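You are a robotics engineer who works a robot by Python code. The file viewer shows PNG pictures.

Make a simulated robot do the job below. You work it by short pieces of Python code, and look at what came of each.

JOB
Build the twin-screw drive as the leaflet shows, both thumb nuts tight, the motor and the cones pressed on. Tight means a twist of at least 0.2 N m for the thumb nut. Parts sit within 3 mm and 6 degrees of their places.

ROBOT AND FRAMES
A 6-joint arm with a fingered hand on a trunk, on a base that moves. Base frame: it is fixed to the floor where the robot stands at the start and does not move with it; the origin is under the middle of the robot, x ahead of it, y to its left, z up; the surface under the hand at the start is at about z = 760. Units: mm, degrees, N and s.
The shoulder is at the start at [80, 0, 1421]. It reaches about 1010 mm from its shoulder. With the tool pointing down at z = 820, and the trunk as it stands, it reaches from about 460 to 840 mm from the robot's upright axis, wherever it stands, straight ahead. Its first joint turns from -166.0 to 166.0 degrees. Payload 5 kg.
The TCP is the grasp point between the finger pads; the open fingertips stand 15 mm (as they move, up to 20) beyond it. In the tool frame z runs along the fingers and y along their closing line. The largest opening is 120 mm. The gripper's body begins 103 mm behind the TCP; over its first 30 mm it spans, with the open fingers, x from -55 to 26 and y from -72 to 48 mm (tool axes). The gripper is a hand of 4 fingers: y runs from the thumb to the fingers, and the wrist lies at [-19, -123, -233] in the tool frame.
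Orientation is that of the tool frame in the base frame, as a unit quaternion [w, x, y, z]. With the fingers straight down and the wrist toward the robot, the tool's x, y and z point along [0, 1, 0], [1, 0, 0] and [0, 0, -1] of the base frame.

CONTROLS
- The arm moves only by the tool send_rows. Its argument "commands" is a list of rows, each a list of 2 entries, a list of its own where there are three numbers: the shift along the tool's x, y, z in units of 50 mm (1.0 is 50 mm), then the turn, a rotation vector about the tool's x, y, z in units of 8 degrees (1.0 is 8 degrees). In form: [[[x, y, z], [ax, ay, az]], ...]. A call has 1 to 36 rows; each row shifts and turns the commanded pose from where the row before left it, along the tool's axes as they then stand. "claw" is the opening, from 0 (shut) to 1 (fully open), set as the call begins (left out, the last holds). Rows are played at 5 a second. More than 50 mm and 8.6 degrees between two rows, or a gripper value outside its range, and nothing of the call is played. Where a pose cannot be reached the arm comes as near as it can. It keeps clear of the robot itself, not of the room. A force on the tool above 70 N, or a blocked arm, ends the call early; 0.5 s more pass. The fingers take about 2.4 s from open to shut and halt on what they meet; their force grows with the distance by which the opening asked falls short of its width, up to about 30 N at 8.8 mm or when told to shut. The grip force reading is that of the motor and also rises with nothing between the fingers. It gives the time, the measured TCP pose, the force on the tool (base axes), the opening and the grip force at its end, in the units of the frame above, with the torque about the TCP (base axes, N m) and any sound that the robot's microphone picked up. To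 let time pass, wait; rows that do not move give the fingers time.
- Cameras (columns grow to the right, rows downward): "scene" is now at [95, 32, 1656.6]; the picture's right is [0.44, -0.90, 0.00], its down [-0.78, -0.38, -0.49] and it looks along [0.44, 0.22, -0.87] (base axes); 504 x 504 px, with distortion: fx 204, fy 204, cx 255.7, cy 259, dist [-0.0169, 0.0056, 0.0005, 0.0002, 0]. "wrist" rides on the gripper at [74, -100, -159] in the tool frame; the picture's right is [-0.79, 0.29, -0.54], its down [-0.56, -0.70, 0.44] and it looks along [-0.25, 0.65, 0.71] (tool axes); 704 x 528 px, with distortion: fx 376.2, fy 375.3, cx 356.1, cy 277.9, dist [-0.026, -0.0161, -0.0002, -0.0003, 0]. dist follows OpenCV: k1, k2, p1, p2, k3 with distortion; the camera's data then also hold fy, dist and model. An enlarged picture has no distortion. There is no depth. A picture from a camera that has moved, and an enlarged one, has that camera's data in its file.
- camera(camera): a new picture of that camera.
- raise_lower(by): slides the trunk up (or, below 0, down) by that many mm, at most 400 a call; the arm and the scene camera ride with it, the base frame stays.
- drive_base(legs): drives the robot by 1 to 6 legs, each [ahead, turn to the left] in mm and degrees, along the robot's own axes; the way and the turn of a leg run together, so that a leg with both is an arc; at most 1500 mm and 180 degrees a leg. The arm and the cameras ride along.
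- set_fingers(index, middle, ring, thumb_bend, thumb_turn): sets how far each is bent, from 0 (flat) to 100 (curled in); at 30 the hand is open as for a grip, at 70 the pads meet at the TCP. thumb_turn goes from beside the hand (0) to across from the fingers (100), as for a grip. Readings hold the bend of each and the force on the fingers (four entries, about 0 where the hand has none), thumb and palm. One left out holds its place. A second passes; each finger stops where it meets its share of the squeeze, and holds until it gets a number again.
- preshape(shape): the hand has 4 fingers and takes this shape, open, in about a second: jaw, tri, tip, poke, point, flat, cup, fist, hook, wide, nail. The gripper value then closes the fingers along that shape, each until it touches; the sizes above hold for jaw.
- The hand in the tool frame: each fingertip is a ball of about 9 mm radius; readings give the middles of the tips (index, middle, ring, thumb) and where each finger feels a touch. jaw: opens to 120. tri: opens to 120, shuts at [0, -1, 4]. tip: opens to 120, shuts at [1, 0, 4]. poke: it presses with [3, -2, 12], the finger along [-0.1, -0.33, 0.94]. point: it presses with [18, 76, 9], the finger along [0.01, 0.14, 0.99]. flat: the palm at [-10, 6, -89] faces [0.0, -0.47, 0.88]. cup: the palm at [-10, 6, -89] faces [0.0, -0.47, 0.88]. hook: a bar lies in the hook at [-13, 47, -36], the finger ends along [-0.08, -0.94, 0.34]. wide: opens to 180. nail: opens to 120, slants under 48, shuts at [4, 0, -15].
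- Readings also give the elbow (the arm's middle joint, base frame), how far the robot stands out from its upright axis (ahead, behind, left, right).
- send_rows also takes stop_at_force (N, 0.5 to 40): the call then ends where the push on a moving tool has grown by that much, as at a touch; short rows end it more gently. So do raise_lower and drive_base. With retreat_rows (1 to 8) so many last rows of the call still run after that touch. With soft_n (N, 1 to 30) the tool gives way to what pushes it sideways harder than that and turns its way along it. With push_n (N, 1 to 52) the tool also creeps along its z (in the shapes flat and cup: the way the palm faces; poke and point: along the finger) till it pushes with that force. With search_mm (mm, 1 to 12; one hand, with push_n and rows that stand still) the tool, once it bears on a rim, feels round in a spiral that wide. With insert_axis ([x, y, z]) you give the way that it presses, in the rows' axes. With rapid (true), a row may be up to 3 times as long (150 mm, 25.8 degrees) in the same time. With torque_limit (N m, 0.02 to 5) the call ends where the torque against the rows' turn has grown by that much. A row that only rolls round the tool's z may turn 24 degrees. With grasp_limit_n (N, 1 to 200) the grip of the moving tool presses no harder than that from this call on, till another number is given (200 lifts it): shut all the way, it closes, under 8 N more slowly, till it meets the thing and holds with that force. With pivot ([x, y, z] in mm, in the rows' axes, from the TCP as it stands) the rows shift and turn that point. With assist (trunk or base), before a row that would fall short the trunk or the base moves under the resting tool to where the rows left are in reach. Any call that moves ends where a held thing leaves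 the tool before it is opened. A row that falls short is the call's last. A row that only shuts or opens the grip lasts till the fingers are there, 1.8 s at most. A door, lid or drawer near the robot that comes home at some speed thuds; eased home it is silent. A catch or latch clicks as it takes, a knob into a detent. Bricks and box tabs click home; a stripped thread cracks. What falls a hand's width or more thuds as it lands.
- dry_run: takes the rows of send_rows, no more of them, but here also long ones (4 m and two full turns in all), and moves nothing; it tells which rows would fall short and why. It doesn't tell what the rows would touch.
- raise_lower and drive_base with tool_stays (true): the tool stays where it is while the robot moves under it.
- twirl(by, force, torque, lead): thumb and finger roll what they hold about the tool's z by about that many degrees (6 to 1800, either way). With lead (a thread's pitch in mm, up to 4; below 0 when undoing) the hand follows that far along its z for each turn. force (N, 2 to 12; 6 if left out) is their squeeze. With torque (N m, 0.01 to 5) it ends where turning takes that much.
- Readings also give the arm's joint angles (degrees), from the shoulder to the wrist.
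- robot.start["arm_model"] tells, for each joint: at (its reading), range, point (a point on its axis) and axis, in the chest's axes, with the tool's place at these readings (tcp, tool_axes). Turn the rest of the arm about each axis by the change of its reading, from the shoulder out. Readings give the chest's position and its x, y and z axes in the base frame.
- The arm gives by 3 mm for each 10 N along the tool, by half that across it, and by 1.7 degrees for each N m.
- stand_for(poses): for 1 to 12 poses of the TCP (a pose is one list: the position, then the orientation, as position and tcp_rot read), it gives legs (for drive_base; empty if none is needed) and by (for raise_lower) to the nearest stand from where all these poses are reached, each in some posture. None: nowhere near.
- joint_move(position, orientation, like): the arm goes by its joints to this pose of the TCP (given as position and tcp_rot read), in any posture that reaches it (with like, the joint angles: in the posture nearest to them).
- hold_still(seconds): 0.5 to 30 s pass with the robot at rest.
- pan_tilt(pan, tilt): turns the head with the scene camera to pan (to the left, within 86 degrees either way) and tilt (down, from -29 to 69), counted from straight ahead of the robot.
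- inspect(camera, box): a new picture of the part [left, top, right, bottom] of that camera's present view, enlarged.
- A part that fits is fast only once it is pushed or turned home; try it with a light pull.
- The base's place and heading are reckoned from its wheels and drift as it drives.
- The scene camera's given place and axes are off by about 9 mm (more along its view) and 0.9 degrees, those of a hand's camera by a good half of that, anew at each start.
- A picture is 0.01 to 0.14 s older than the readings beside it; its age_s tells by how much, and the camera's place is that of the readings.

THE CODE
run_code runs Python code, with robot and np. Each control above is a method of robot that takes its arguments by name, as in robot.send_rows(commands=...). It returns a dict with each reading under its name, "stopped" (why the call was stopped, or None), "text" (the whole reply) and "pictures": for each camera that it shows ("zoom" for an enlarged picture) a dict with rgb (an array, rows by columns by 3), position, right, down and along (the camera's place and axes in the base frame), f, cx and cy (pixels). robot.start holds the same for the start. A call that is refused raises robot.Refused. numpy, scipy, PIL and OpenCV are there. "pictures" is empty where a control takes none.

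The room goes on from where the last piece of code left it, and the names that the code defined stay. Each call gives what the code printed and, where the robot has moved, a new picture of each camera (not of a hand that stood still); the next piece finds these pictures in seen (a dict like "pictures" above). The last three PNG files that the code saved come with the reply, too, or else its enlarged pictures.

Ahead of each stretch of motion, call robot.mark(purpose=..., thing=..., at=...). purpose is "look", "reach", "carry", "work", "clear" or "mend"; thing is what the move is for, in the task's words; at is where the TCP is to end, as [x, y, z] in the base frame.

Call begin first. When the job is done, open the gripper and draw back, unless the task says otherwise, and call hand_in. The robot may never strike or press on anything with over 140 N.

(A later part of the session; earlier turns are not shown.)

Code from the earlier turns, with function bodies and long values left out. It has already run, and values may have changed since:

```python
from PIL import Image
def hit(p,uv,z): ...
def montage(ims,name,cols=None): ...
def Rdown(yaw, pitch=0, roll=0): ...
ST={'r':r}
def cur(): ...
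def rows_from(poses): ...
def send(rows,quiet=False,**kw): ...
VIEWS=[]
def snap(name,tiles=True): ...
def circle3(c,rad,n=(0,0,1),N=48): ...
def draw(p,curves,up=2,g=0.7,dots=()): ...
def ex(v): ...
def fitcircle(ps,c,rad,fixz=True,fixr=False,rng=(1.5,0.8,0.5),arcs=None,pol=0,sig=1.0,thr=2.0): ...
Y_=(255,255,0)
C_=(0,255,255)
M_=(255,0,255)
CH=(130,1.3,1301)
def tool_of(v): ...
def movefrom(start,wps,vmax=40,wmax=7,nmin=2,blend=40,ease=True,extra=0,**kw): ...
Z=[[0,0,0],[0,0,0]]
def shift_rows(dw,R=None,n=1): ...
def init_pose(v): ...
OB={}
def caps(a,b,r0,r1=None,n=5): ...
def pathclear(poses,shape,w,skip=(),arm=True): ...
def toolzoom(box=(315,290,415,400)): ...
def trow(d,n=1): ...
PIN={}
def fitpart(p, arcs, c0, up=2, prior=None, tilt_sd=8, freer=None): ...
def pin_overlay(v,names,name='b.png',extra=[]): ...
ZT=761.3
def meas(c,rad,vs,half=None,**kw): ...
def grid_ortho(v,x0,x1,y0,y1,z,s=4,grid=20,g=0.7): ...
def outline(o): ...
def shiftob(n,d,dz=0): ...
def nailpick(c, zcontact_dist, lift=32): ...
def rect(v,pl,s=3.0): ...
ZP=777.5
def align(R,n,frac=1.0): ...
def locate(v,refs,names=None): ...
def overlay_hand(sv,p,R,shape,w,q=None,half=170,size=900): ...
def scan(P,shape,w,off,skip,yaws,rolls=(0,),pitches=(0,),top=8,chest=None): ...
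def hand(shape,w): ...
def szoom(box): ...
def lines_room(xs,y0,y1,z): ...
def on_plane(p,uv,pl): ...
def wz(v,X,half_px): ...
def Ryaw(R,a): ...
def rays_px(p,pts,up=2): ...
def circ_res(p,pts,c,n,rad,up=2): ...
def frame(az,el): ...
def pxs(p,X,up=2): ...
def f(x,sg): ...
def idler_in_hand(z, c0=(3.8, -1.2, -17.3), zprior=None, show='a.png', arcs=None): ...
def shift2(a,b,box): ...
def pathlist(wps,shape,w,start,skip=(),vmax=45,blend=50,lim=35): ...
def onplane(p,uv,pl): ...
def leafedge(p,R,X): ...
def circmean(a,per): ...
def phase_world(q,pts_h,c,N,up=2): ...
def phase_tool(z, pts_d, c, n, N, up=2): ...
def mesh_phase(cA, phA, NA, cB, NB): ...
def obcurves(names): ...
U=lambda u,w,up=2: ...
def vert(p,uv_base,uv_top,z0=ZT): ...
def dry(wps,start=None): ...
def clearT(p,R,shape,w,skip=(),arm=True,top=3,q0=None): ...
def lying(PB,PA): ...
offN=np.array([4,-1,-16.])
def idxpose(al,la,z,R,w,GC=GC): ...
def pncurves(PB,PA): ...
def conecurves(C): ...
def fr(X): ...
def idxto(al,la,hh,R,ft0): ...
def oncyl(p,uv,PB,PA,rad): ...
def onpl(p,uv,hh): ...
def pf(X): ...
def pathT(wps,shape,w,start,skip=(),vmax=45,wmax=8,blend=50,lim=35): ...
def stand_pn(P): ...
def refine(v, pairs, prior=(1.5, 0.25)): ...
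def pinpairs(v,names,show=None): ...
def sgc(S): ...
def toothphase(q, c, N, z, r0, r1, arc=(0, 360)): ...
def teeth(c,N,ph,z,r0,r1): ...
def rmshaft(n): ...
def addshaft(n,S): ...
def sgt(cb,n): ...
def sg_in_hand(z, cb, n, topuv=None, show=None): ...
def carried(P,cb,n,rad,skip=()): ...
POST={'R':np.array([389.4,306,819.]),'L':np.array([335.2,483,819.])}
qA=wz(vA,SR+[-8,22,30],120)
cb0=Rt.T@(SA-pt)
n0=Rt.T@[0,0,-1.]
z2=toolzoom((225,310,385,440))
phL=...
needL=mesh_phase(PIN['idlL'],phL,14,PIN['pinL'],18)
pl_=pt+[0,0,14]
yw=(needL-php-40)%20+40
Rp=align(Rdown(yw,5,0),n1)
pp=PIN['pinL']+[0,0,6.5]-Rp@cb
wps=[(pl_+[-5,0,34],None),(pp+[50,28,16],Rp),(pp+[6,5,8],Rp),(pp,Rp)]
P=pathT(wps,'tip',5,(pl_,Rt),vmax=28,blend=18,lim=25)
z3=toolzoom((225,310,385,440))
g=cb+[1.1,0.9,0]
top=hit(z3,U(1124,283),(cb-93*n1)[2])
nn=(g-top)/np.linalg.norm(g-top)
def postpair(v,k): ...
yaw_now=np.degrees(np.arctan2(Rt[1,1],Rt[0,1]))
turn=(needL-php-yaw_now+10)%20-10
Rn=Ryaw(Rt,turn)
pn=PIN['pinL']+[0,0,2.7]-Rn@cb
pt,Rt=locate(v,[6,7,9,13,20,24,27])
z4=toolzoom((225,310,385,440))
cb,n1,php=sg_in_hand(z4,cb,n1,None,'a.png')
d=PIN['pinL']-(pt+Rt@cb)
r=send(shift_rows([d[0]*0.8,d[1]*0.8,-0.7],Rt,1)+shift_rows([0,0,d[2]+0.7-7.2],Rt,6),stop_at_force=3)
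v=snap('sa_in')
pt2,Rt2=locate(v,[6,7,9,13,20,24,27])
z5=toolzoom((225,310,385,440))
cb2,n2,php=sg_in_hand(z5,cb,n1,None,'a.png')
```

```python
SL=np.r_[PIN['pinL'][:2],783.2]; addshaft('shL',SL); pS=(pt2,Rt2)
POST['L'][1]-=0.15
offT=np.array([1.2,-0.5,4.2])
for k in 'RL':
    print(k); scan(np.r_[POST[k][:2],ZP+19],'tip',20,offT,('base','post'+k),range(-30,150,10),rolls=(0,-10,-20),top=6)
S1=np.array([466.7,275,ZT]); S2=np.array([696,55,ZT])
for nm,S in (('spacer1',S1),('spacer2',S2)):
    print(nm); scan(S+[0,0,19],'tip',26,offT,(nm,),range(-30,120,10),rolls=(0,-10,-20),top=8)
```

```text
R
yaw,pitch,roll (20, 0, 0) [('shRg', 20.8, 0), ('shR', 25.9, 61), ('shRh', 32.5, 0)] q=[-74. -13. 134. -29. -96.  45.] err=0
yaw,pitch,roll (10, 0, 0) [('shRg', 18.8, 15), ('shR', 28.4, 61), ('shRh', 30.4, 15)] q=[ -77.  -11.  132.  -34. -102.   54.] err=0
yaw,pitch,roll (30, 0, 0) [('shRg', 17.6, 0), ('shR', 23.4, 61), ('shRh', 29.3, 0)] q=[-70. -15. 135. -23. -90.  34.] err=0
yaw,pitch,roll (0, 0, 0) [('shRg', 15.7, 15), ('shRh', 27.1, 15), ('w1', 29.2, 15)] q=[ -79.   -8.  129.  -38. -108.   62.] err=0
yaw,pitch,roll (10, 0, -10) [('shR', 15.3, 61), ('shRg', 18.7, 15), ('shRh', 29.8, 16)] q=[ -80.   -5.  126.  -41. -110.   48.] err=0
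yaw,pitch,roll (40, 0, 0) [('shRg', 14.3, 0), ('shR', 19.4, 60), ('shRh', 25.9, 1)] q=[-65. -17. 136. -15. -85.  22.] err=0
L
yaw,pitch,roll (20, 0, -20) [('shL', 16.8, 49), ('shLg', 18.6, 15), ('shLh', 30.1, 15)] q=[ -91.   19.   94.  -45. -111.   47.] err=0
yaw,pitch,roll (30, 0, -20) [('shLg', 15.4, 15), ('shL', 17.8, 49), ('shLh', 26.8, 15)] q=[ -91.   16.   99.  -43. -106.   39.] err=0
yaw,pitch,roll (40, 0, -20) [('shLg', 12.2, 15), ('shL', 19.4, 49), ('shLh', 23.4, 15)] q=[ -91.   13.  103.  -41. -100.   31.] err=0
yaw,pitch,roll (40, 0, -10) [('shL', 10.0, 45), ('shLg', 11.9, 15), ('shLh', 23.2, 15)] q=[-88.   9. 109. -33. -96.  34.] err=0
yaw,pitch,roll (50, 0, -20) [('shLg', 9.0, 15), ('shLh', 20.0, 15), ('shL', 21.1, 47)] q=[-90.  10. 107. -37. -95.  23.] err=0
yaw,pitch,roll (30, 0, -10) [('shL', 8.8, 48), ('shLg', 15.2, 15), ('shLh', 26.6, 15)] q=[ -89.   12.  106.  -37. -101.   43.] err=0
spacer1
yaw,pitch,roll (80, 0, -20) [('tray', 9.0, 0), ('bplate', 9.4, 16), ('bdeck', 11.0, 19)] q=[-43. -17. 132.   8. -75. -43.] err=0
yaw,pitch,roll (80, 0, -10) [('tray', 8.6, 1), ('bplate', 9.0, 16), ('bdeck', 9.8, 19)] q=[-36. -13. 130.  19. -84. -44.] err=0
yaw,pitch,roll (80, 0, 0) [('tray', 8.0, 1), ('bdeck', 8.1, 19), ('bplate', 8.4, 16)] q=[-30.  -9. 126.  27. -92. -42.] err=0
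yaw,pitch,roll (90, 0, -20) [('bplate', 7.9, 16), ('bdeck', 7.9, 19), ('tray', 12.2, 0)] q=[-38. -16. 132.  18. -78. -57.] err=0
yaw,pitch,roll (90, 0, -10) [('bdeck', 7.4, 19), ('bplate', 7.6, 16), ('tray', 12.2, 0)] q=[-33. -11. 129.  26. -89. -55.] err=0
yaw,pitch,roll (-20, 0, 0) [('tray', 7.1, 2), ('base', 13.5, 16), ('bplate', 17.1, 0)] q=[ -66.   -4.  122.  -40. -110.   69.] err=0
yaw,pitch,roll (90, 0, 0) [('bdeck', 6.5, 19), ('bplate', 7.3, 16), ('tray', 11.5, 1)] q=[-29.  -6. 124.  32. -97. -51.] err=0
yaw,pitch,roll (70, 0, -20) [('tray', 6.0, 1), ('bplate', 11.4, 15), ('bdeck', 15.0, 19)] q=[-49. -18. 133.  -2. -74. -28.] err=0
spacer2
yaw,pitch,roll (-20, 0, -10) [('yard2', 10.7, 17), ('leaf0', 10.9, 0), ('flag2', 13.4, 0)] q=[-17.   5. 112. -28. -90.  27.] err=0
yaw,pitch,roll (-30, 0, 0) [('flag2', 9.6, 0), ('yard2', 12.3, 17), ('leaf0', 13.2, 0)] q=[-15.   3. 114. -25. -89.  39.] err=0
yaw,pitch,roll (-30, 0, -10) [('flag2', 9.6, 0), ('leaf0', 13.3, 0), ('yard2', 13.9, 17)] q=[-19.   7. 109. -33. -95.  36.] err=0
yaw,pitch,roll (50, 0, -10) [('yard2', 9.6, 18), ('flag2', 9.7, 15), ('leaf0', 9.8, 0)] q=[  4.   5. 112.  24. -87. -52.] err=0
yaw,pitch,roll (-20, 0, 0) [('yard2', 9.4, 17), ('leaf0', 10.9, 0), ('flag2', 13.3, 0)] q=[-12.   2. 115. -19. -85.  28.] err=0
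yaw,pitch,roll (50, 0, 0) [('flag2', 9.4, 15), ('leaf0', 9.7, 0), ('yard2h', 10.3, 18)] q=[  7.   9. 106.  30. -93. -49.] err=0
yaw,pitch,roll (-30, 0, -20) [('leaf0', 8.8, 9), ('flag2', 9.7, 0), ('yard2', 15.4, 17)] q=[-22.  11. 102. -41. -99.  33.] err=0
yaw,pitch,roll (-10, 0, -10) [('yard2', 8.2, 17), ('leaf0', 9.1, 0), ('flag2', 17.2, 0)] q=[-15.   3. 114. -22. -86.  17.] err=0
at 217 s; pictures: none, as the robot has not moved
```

```python
import inspect
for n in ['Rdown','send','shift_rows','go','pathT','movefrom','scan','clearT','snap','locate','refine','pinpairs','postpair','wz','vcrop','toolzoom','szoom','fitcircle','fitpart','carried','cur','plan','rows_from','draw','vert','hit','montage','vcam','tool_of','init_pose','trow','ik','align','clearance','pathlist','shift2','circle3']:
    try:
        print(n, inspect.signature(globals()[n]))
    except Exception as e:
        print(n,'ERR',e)
print(cur())
print(list(OB.keys()))
print(list(VIEWS.keys()))
r=ST['r']; print({k:v for k,v in r.items() if k not in ('pictures','text')})
```

```text
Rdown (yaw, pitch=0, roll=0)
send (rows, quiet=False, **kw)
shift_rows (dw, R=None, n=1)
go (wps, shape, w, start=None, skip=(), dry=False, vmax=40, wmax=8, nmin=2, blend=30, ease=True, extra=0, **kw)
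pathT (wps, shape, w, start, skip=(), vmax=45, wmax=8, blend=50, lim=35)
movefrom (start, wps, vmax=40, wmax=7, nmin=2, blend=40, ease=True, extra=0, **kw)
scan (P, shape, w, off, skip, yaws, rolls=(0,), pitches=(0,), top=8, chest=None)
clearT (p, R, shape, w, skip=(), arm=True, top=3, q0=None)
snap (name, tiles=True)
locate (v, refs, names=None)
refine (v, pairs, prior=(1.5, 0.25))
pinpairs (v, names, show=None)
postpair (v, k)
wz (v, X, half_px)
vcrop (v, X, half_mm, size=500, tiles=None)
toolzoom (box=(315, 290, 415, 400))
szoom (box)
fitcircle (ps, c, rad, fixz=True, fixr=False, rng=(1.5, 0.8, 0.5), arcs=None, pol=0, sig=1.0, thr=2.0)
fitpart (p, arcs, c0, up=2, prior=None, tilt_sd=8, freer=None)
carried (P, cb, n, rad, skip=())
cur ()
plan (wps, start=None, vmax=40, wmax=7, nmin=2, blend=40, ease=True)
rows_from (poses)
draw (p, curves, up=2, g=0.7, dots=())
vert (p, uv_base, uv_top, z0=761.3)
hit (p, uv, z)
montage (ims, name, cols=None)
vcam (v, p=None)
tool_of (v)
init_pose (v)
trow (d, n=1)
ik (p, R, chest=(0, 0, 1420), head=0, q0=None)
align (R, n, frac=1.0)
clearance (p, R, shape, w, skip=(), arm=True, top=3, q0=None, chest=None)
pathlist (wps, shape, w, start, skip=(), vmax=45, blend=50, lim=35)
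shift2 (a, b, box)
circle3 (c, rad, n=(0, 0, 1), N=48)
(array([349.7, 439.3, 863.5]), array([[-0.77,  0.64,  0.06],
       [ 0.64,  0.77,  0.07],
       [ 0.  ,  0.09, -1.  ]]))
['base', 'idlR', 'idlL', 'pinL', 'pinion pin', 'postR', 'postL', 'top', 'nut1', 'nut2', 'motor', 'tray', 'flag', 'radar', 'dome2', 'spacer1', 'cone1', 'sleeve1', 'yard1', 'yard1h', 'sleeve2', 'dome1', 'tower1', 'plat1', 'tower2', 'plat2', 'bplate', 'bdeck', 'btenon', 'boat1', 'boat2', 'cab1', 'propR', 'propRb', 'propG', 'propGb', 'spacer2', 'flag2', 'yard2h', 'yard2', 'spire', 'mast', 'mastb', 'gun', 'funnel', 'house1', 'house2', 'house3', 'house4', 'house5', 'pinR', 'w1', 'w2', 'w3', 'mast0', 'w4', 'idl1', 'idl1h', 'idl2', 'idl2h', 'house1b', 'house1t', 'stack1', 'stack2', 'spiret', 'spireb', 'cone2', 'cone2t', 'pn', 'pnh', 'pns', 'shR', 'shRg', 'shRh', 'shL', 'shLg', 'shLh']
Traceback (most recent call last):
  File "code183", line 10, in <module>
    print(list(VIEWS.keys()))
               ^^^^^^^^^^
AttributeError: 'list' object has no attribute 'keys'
at 217 s; pictures: none, as the robot has not moved
```

```python
from PIL import Image
s=robot.camera(camera='scene')['pictures']['scene']
w=robot.camera(camera='wrist')['pictures']['wrist']
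Image.fromarray(s['rgb']).resize((1008,1008),Image.LANCZOS).save('s.png')
Image.fromarray(w['rgb']).resize((1408,1056),Image.LANCZOS).save('w.png')
print(s['position'],s['along'])
```

```text
[ 224.    33.6 1536.9] [ 0.44  0.22 -0.87]
at 217 s; pictures: s.png, w.png
```

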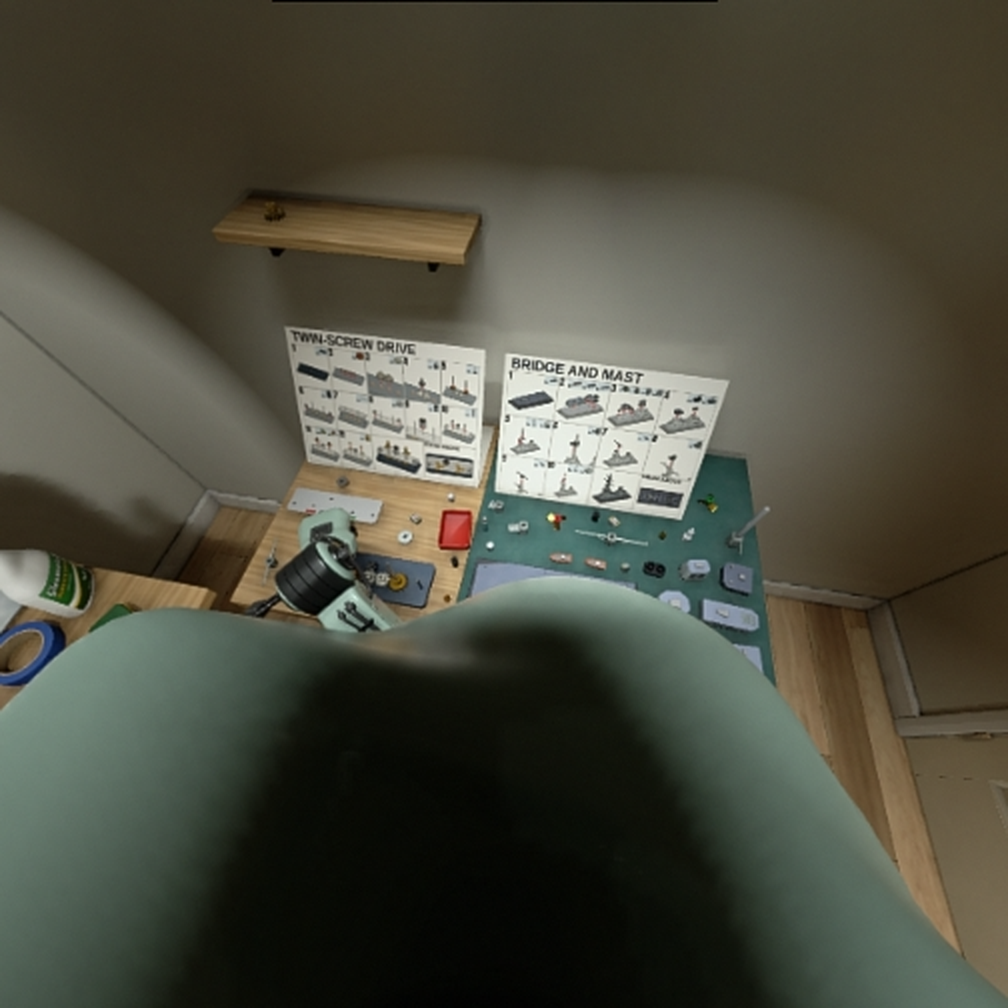

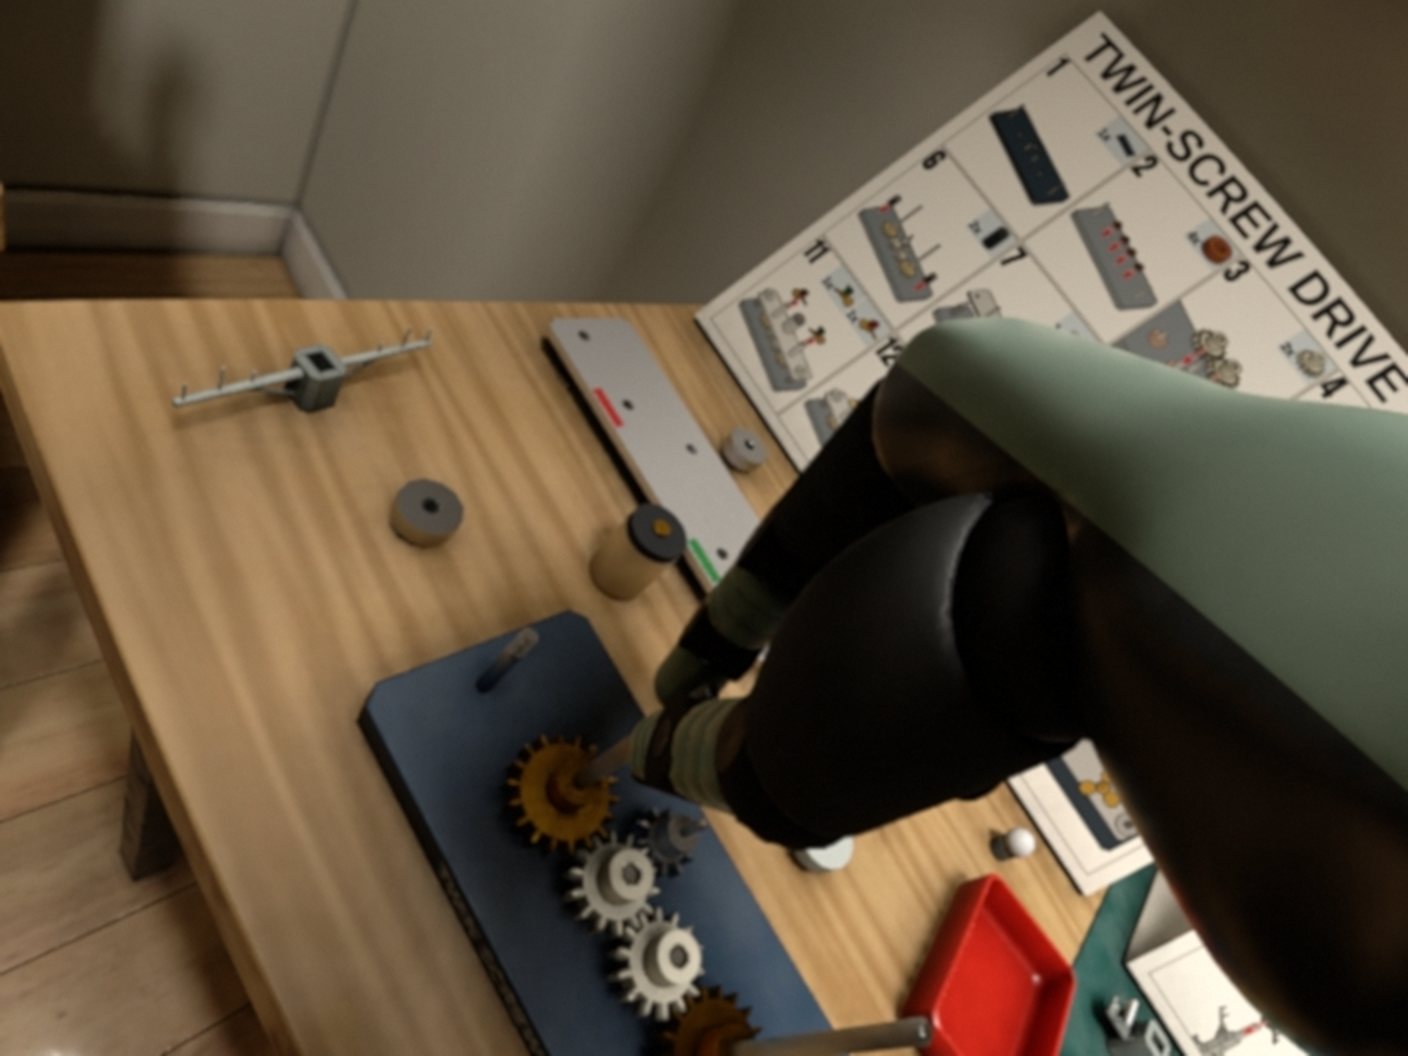

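```python
z=robot.inspect(camera='scene',box=[138,158,248,248])['pictures']['zoom']
Image.fromarray(z['rgb']).resize((1200,int(1200*z['rgb'].shape[0]/z['rgb'].shape[1])),Image.LANCZOS).save('a.png')
z=robot.inspect(camera='wrist',box=[350,60,530,230])['pictures']['zoom']
Image.fromarray(z['rgb']).resize((1200,int(1200*z['rgb'].shape[0]/z['rgb'].shape[1])),Image.LANCZOS).save('b.png')
print(z['rgb'].shape)
print([ (i,v.get('name')) for i,v in enumerate(VIEWS)][:32])
```

```text
(525, 704, 3)
[(0, 'v1'), (1, 'v2'), (2, 'w1_above'), (3, 'w1_low'), (4, 'w1_search'), (5, 'w1_low2'), (6, 'w1_over'), (7, 'w1_near'), (8, 'w2_hover'), (9, 'w2_over'), (10, 'w2_touch'), (11, 'w3_hover'), (12, 'w3_over'), (13, 'plate3'), (14, 'corner1'), (15, 'pinion_hover'), (16, 'dropped'), (17, 'w4_hover'), (18, 'w4_over'), (19, 'w4_touch'), (20, 'i1_hover'), (21, 'i1_grip'), (22, 'i1_grip2'), (23, 'i1_lift'), (24, 'i1_over'), (25, 'i1_down'), (26, 'i1_down2'), (27, 'i1_placed'), (28, 'i2_hover'), (29, 'i2_low'), (30, 'i2_over'), (31, 'i2_near')]
at 217 s; pictures: a.png, b.png
```

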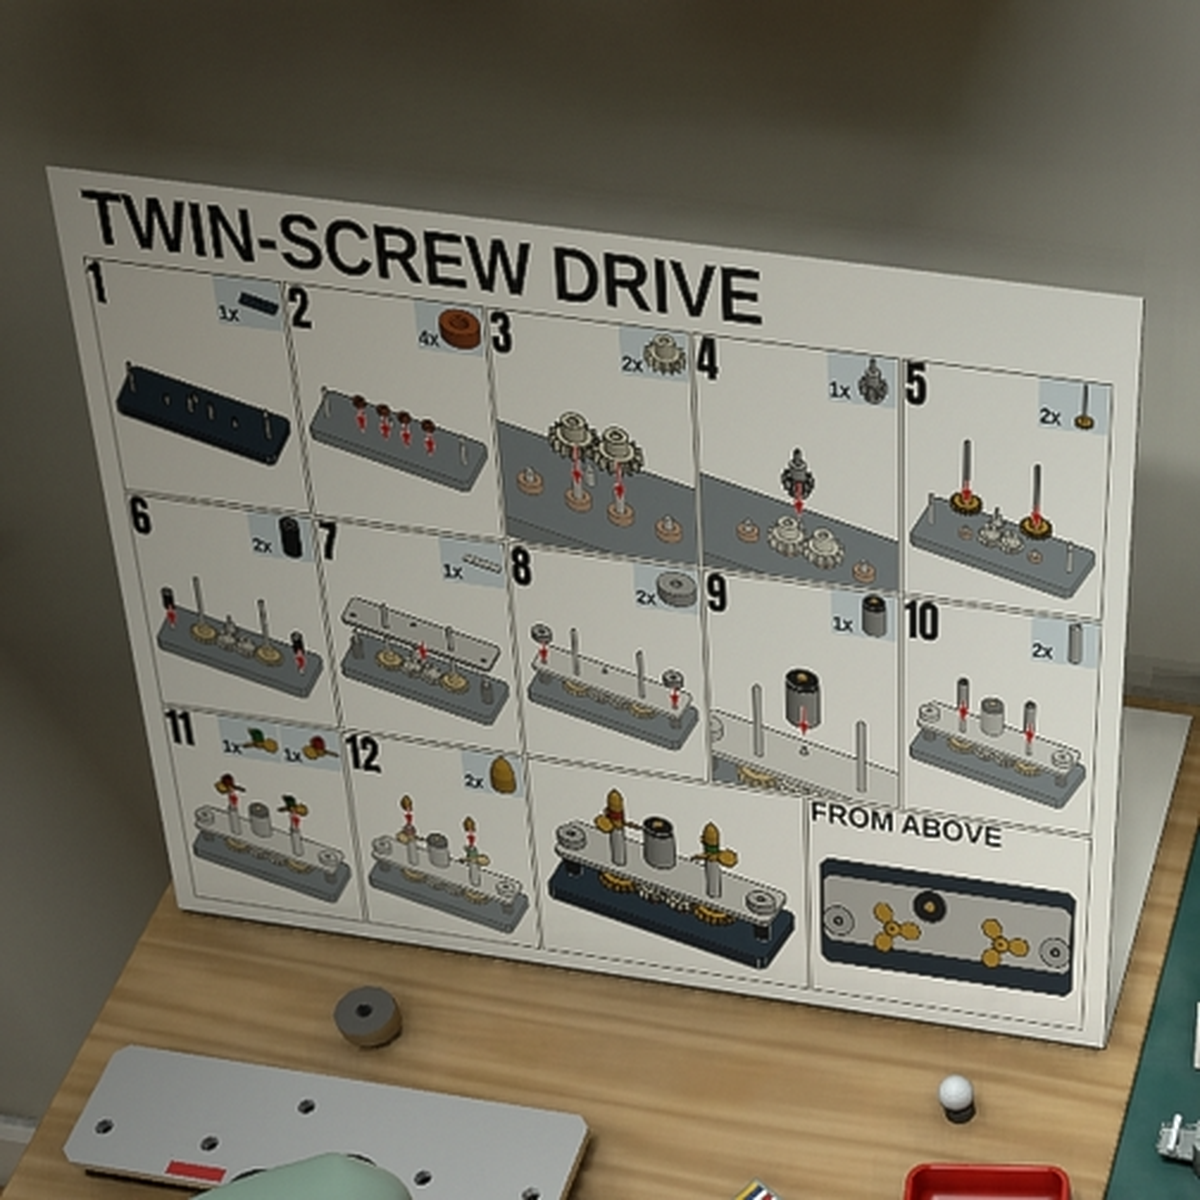

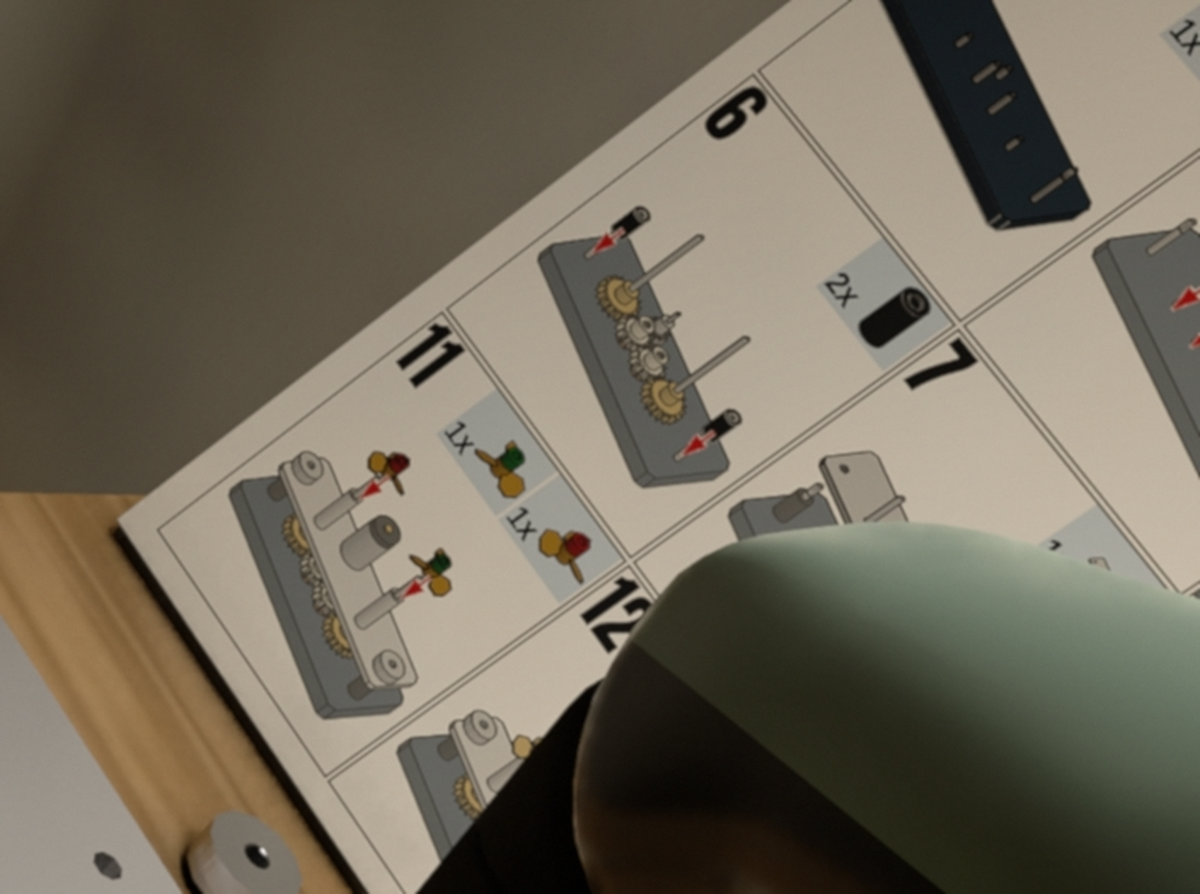

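```python
print(offT,offN,S1,S2,CH)
print('spacer1 pick'); scan(np.r_[S1[:2],ZT+19],'tip',26,offT,('spacer1',),range(-30,111,10),rolls=(-25,-20,-15,-10,0),top=12)
print('postL place'); scan(np.r_[POST['L'][:2],ZP+19],'tip',22,offT,('postL',),range(0,111,10),rolls=(-25,-20,-15,-10,0),top=12)
print('postR place'); scan(np.r_[POST['R'][:2],ZP+19],'tip',22,offT,('postR',),range(-30,111,10),rolls=(-25,-20,-15,-10,0),top=12)
```

```text
[ 1.2 -0.5  4.2] [  4.  -1. -16.] [466.7 275.  761.3] [696.   55.  761.3] (130, 1.3, 1301)
spacer1 pick
yaw,pitch,roll (80, 0, -25) [('tray', 9.0, 0), ('bplate', 9.6, 16), ('bdeck', 11.5, 19)] q=[-47. -19. 133.   3. -70. -41.] err=0
yaw,pitch,roll (80, 0, -20) [('tray', 9.0, 0), ('bplate', 9.4, 16), ('bdeck', 11.0, 19)] q=[-43. -17. 132.   8. -75. -43.] err=0
yaw,pitch,roll (80, 0, -15) [('tray', 8.9, 1), ('bplate', 9.2, 16), ('bdeck', 10.4, 19)] q=[-39. -15. 132.  14. -79. -44.] err=0
yaw,pitch,roll (80, 0, -10) [('tray', 8.6, 1), ('bplate', 9.0, 16), ('bdeck', 9.8, 19)] q=[-36. -13. 130.  19. -84. -44.] err=0
yaw,pitch,roll (80, 0, 0) [('tray', 8.0, 1), ('bdeck', 8.1, 19), ('bplate', 8.4, 16)] q=[-30.  -9. 126.  27. -92. -42.] err=0
yaw,pitch,roll (90, 0, -25) [('bplate', 7.9, 16), ('bdeck', 8.0, 19), ('tray', 12.3, 0)] q=[-41. -19. 133.  14. -72. -57.] err=0
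yaw,pitch,roll (90, 0, -20) [('bplate', 7.9, 16), ('bdeck', 7.9, 19), ('tray', 12.2, 0)] q=[-38. -16. 132.  18. -78. -57.] err=0
yaw,pitch,roll (90, 0, -15) [('bdeck', 7.7, 19), ('bplate', 7.8, 16), ('tray', 12.2, 0)] q=[-35. -14. 130.  22. -84. -56.] err=0
yaw,pitch,roll (90, 0, -10) [('bdeck', 7.4, 19), ('bplate', 7.6, 16), ('tray', 12.2, 0)] q=[-33. -11. 129.  26. -89. -55.] err=0
yaw,pitch,roll (-20, 0, 0) [('tray', 7.1, 2), ('base', 13.5, 16), ('bplate', 17.1, 0)] q=[ -66.   -4.  122.  -40. -110.   69.] err=0
yaw,pitch,roll (90, 0, 0) [('bdeck', 6.5, 19), ('bplate', 7.3, 16), ('tray', 11.5, 1)] q=[-29.  -6. 124.  32. -97. -51.] err=0
yaw,pitch,roll (70, 0, -25) [('tray', 6.2, 0), ('bplate', 11.5, 15), ('bdeck', 16.0, 19)] q=[-53. -19. 132.  -9. -71. -25.] err=0
postL place
yaw,pitch,roll (20, 0, -25) [('base', 10.1, 15), ('shLg', 19.1, 15), ('shL', 22.0, 49)] q=[ -92.   22.   89.  -47. -112.   45.] err=0
yaw,pitch,roll (30, 0, -25) [('base', 10.1, 15), ('shLg', 15.8, 15), ('shL', 22.7, 49)] q=[ -93.   18.   94.  -46. -107.   37.] err=0
yaw,pitch,roll (40, 0, -25) [('base', 10.1, 15), ('shLg', 12.4, 15), ('shLh', 23.6, 15)] q=[ -93.   15.   99.  -44. -102.   30.] err=0
yaw,pitch,roll (10, 0, -15) [('base', 10.0, 15), ('shL', 10.7, 51), ('shLg', 18.8, 0)] q=[ -90.   20.   94.  -43. -114.   57.] err=0
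yaw,pitch,roll (20, 0, -20) [('base', 10.0, 15), ('shL', 16.8, 49), ('shLg', 19.0, 15)] q=[ -91.   19.   94.  -45. -111.   47.] err=0
yaw,pitch,roll (20, 0, -15) [('base', 10.0, 15), ('shL', 11.8, 49), ('shLg', 18.9, 15)] q=[ -90.   17.   98.  -42. -109.   49.] err=0
yaw,pitch,roll (30, 0, -20) [('base', 10.0, 15), ('shLg', 15.7, 15), ('shL', 17.8, 49)] q=[ -91.   16.   99.  -43. -106.   39.] err=0
yaw,pitch,roll (30, 0, -15) [('base', 10.0, 15), ('shL', 13.1, 49), ('shLg', 15.5, 15)] q=[ -90.   14.  103.  -40. -104.   41.] err=0
yaw,pitch,roll (40, 0, -20) [('base', 10.0, 15), ('shLg', 12.2, 15), ('shL', 19.4, 49)] q=[ -91.   13.  103.  -41. -100.   31.] err=0
yaw,pitch,roll (40, 0, -15) [('base', 10.0, 15), ('shLg', 12.1, 15), ('shL', 15.2, 48)] q=[-89.  11. 106. -37. -98.  32.] err=0
yaw,pitch,roll (40, 0, -10) [('base', 9.9, 15), ('shL', 10.0, 45), ('shLg', 12.0, 15)] q=[-88.   9. 109. -33. -96.  34.] err=0
yaw,pitch,roll (50, 0, -25) [('shLg', 9.0, 15), ('base', 10.1, 15), ('shLh', 20.1, 15)] q=[-92.  11. 104. -41. -96.  22.] err=0
postR place
yaw,pitch,roll (10, 0, -15) [('shR', 10.0, 61), ('base', 10.0, 15), ('shRg', 18.9, 15)] q=[ -81.   -3.  123.  -44. -113.   46.] err=0
yaw,pitch,roll (10, 0, -10) [('base', 9.9, 15), ('shR', 15.3, 61), ('shRg', 19.0, 15)] q=[ -80.   -5.  126.  -41. -110.   48.] err=0
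yaw,pitch,roll (20, 0, -10) [('base', 9.9, 15), ('shR', 11.8, 61), ('shRg', 21.1, 0)] q=[ -79.   -8.  129.  -37. -104.   41.] err=0
yaw,pitch,roll (-10, 0, 0) [('base', 9.7, 15), ('shRg', 12.4, 15), ('shRh', 23.4, 16)] q=[ -80.   -5.  126.  -41. -114.   70.] err=0
yaw,pitch,roll (0, 0, 0) [('base', 9.7, 15), ('shRg', 15.8, 15), ('shRh', 27.3, 15)] q=[ -79.   -8.  129.  -38. -108.   62.] err=0
yaw,pitch,roll (10, 0, 0) [('base', 9.7, 15), ('shRg', 19.1, 15), ('shR', 28.4, 61)] q=[ -77.  -11.  132.  -34. -102.   54.] err=0
yaw,pitch,roll (20, 0, 0) [('base', 9.7, 15), ('shRg', 21.1, 0), ('shR', 25.9, 61)] q=[-74. -13. 134. -29. -96.  45.] err=0
yaw,pitch,roll (30, 0, 0) [('base', 9.7, 15), ('shRg', 17.8, 0), ('shR', 23.4, 61)] q=[-70. -15. 135. -23. -90.  34.] err=0
yaw,pitch,roll (40, 0, 0) [('base', 9.7, 15), ('shRg', 14.4, 0), ('shR', 19.4, 60)] q=[-65. -17. 136. -15. -85.  22.] err=0
yaw,pitch,roll (50, 0, 0) [('base', 9.7, 15), ('shRg', 10.9, 0), ('shR', 13.7, 60)] q=[-60. -17. 137.  -6. -83.   9.] err=0
yaw,pitch,roll (30, 0, -10) [('shR', 9.1, 61), ('base', 9.9, 15), ('shRg', 17.8, 0)] q=[-77. -11. 132. -33. -98.  32.] err=0
yaw,pitch,roll (60, 0, 0) [('shRg', 7.5, 0), ('shR', 8.2, 60), ('base', 9.7, 15)] q=[-55. -17. 136.   3. -83.  -5.] err=0
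at 217 s; pictures: none, as the robot has not moved
```

```python
p0,R0=pS
print(p0, cur()[0])
Rp=Rdown(80,2.5,-20)
Pp=np.r_[S1[:2],ZT+19]
pp=Pp-Rp@offT
pup=p0+[0,0,32]
hover=pp+[0,0,30]
wps=[(np.array([400,385,897.]),Rdown(60,3,-10)),(np.array([462,285,868.]),Rdown(80,2.5,-20)),(hover,Rp)]
poses=pathT(wps,'tip',26,(pup,R0),lim=20)
```

```text
[349.34 438.32 864.33] [349.7 439.3 863.5]
0 [349. 438. 896.] [('shL', 14.8, 15), ('shR', 67.7, 16)] q=[-79.   3. 134. -18. -97.  19.] err=0
1 [360. 427. 896.] [('shL', 19.6, 0), ('shR', 52.5, 16)] q=[-77.   2. 135. -17. -98.  15.] err=0
3 [406. 374. 893.] [('shR', 11.0, 15), ('shL', 70.5, 1)] q=[-67.  -1. 139. -12. -98.  -5.] err=0
8 [466. 275. 815.] [('spacer1', 16.5, 15), ('bdeck', 22.8, 15)] q=[-41. -17. 137.  11. -78. -44.] err=0
rows 8 max dq 13.0
at 217 s; pictures: none, as the robot has not moved
```

```python
robot.mark(purpose='clear',thing='left shaft gear',at=[float(x) for x in pup])
r=send([Z,Z]+shift_rows([0,0,8],R0,1)+shift_rows([0,0,24],R0,2),claw=26/120)
print(r['grip_width'],r.get('touch'))
if r['stopped'] is None and r['grip_width']>10:
    robot.mark(purpose='reach',thing='spacer',at=[float(x) for x in pp])
    wps=[(np.array([412,392,898.]),Rdown(60,3,-10)),(np.array([464,285,868.]),Rdown(80,2.5,-20)),(hover,Rp)]
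    movefrom((pup,R0),wps,vmax=45,wmax=8,blend=50)
    v=snap('s1_hover')
    try:
        locate(v,[6,7,9,13,20,24,27])
    except Exception as e:
        print('ERR',e); init_pose(v)
    print(tool_of(v)[0],hover)
    Image.fromarray(v['w']['rgb']).resize((1408,1056),Image.LANCZOS).save('w.png')
```

```text
stopped: None | time=219.9 position=[349.1, 439.2, 896.4] ft_force=[0.2, 0.4, -0.2] moment=[0.02, 0.0, -0.01] grip_width=26.5 finger_force=0.0 finger forces=[0.1, 0.0, 0.1, 0.0, 0.0, 0.0] fingertips=[[0.8, 22.2, 5.0], [-10.7, -4.7, -55.9], [-33.5, -8.5, -66.5], [-0.3, -23.2, 3.1]] joint angles=[-78.4, 2.7, 0.0, 133.9, -18.4, -97.4, 19.2] robot x, y, heading=[132.3, 2.3, -0.0] stands out=[296.0, 296.0, 485.0, 338.0]
26.5 None
stopped: None | time=222.0 position=[466.3, 275.9, 814.2] ft_force=[0.6, 0.4, 0.6] moment=[0.0, 0.02, -0.02] grip_width=26.5 finger_force=0.0 finger forces=[0.0, 0.0, 0.1, 0.1, 0.0, 0.0] fingertips=[[0.8, 22.2, 5.0], [-10.7, -4.7, -55.9], [-33.5, -8.5, -66.5], [0.0, -23.2, 4.0]] joint angles=[-40.9, -16.8, 0.0, 136.4, 11.6, -77.5, -44.3] robot x, y, heading=[132.3, 2.3, -0.0] stands out=[381.0, 296.0, 338.0, 338.0]
reg n 207 inl 202 med 0.02 [-0.17 -1.1  -0.54  0.    0.04  0.1 ]
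[466.66 275.1  814.24] [466.44 275.37 814.67]
at 222 s; pictures: scene, wrist, w.png
```

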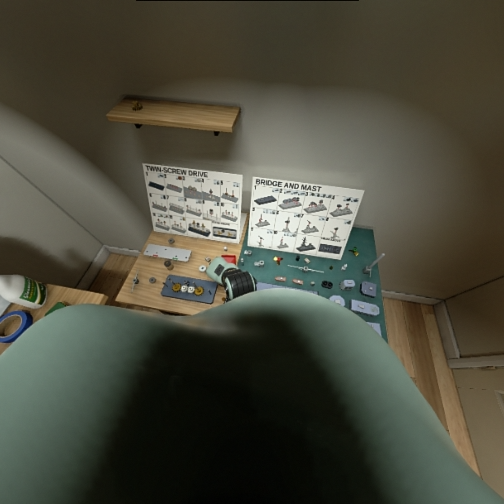

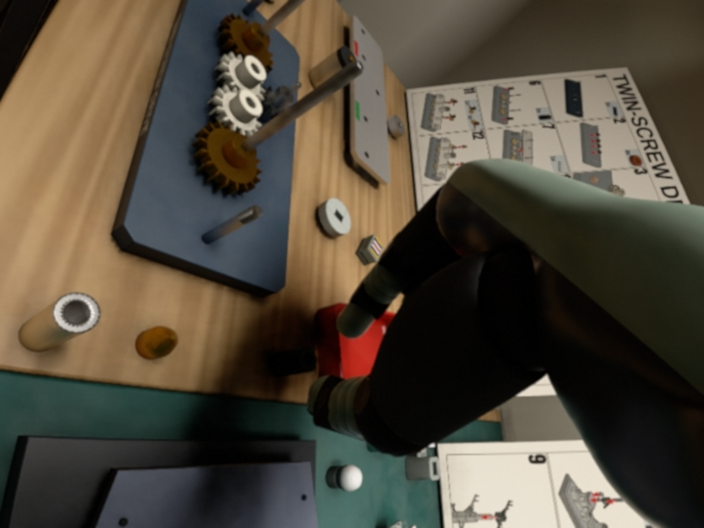

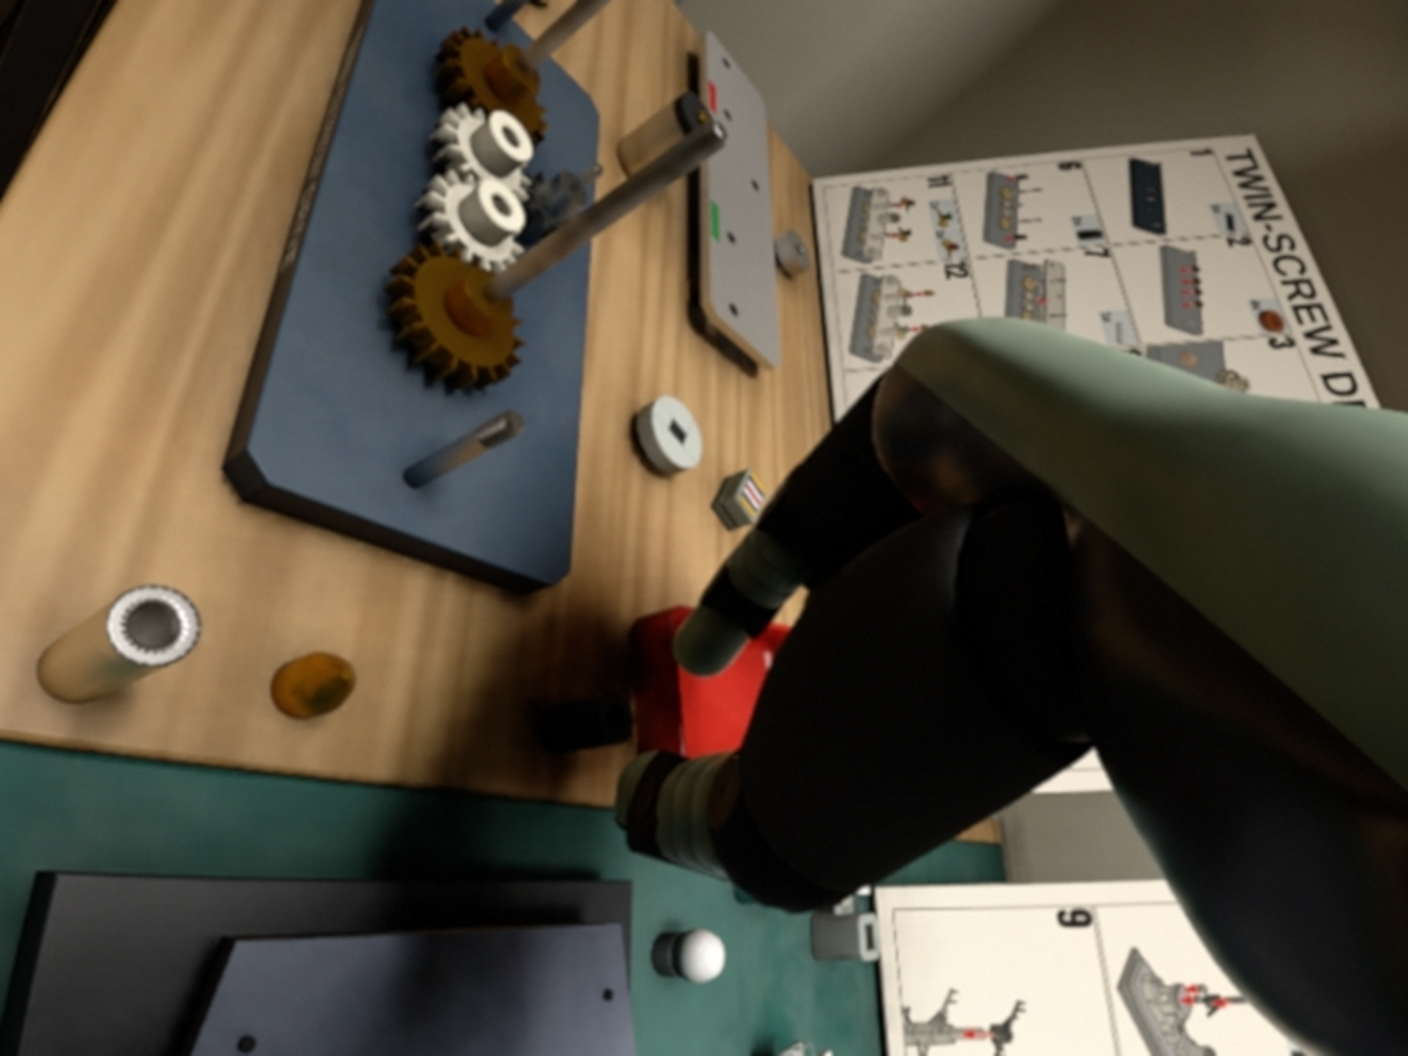

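```python
v=VIEWS[-1]
def cylcurves(c,rad,z0,z1,rin=None):
    cs=[(circle3(np.r_[c[:2],z0],rad),Y_),(circle3(np.r_[c[:2],z1],rad),C_)]
    if rin: cs.append((circle3(np.r_[c[:2],z1],rin),M_))
    return cs
z1=wz(v,np.r_[S1[:2],ZT+14],42)
z2=wz(v,np.array([355,238,ZT+20.]),55)
z3=wz(v,np.array([393.7,255.6,ZT+10.]),42)
print(type(z1), z1.keys())
try:
    a=draw(z1,cylcurves(S1,7,ZT,ZT+27,3.2),up=1,g=0.4)
    b=draw(z2,cylcurves([355,238],6,ZT,ZT+40,3.2),up=1,g=0.8)
    c=draw(z3,cylcurves([393.7,255.6],6.9,ZT,ZT+9),up=1,g=0.8)
    print(type(a))
    montage([a,b,c],'m.png')
except Exception as e:
    import traceback; traceback.print_exc()
```

```text
<class 'dict'> dict_keys(['position', 'right', 'down', 'along', 'f', 'cx', 'cy', 'age_s', 'rgb'])
<class 'numpy.ndarray'>
at 222 s; pictures: none, as the robot has not moved
```

View m.png

```text
The path m.png is not an absolute path, it should start with `/`. Maybe you meant /m.png?
```

```python
import os
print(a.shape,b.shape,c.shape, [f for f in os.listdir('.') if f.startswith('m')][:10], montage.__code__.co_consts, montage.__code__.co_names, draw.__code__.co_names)
Image.fromarray(np.hstack([x[:min(a.shape[0],b.shape[0],c.shape[0])] for x in (a,b,c)])).save('q.png')
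```

```text
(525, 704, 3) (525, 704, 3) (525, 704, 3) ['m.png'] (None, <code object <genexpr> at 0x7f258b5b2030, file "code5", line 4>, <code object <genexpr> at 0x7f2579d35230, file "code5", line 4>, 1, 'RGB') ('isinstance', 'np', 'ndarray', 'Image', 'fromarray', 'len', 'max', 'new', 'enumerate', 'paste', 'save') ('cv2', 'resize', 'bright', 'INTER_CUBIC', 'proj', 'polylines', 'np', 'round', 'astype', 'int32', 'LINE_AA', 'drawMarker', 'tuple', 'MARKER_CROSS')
at 222 s; pictures: none, as the robot has not moved
```

```python
for n,x in zip('abc',(a,b,c)): Image.fromarray(x).resize((1056,788),Image.LANCZOS).save(n+'.png')
```

```text
at 222 s; pictures: a.png, b.png, c.png
```

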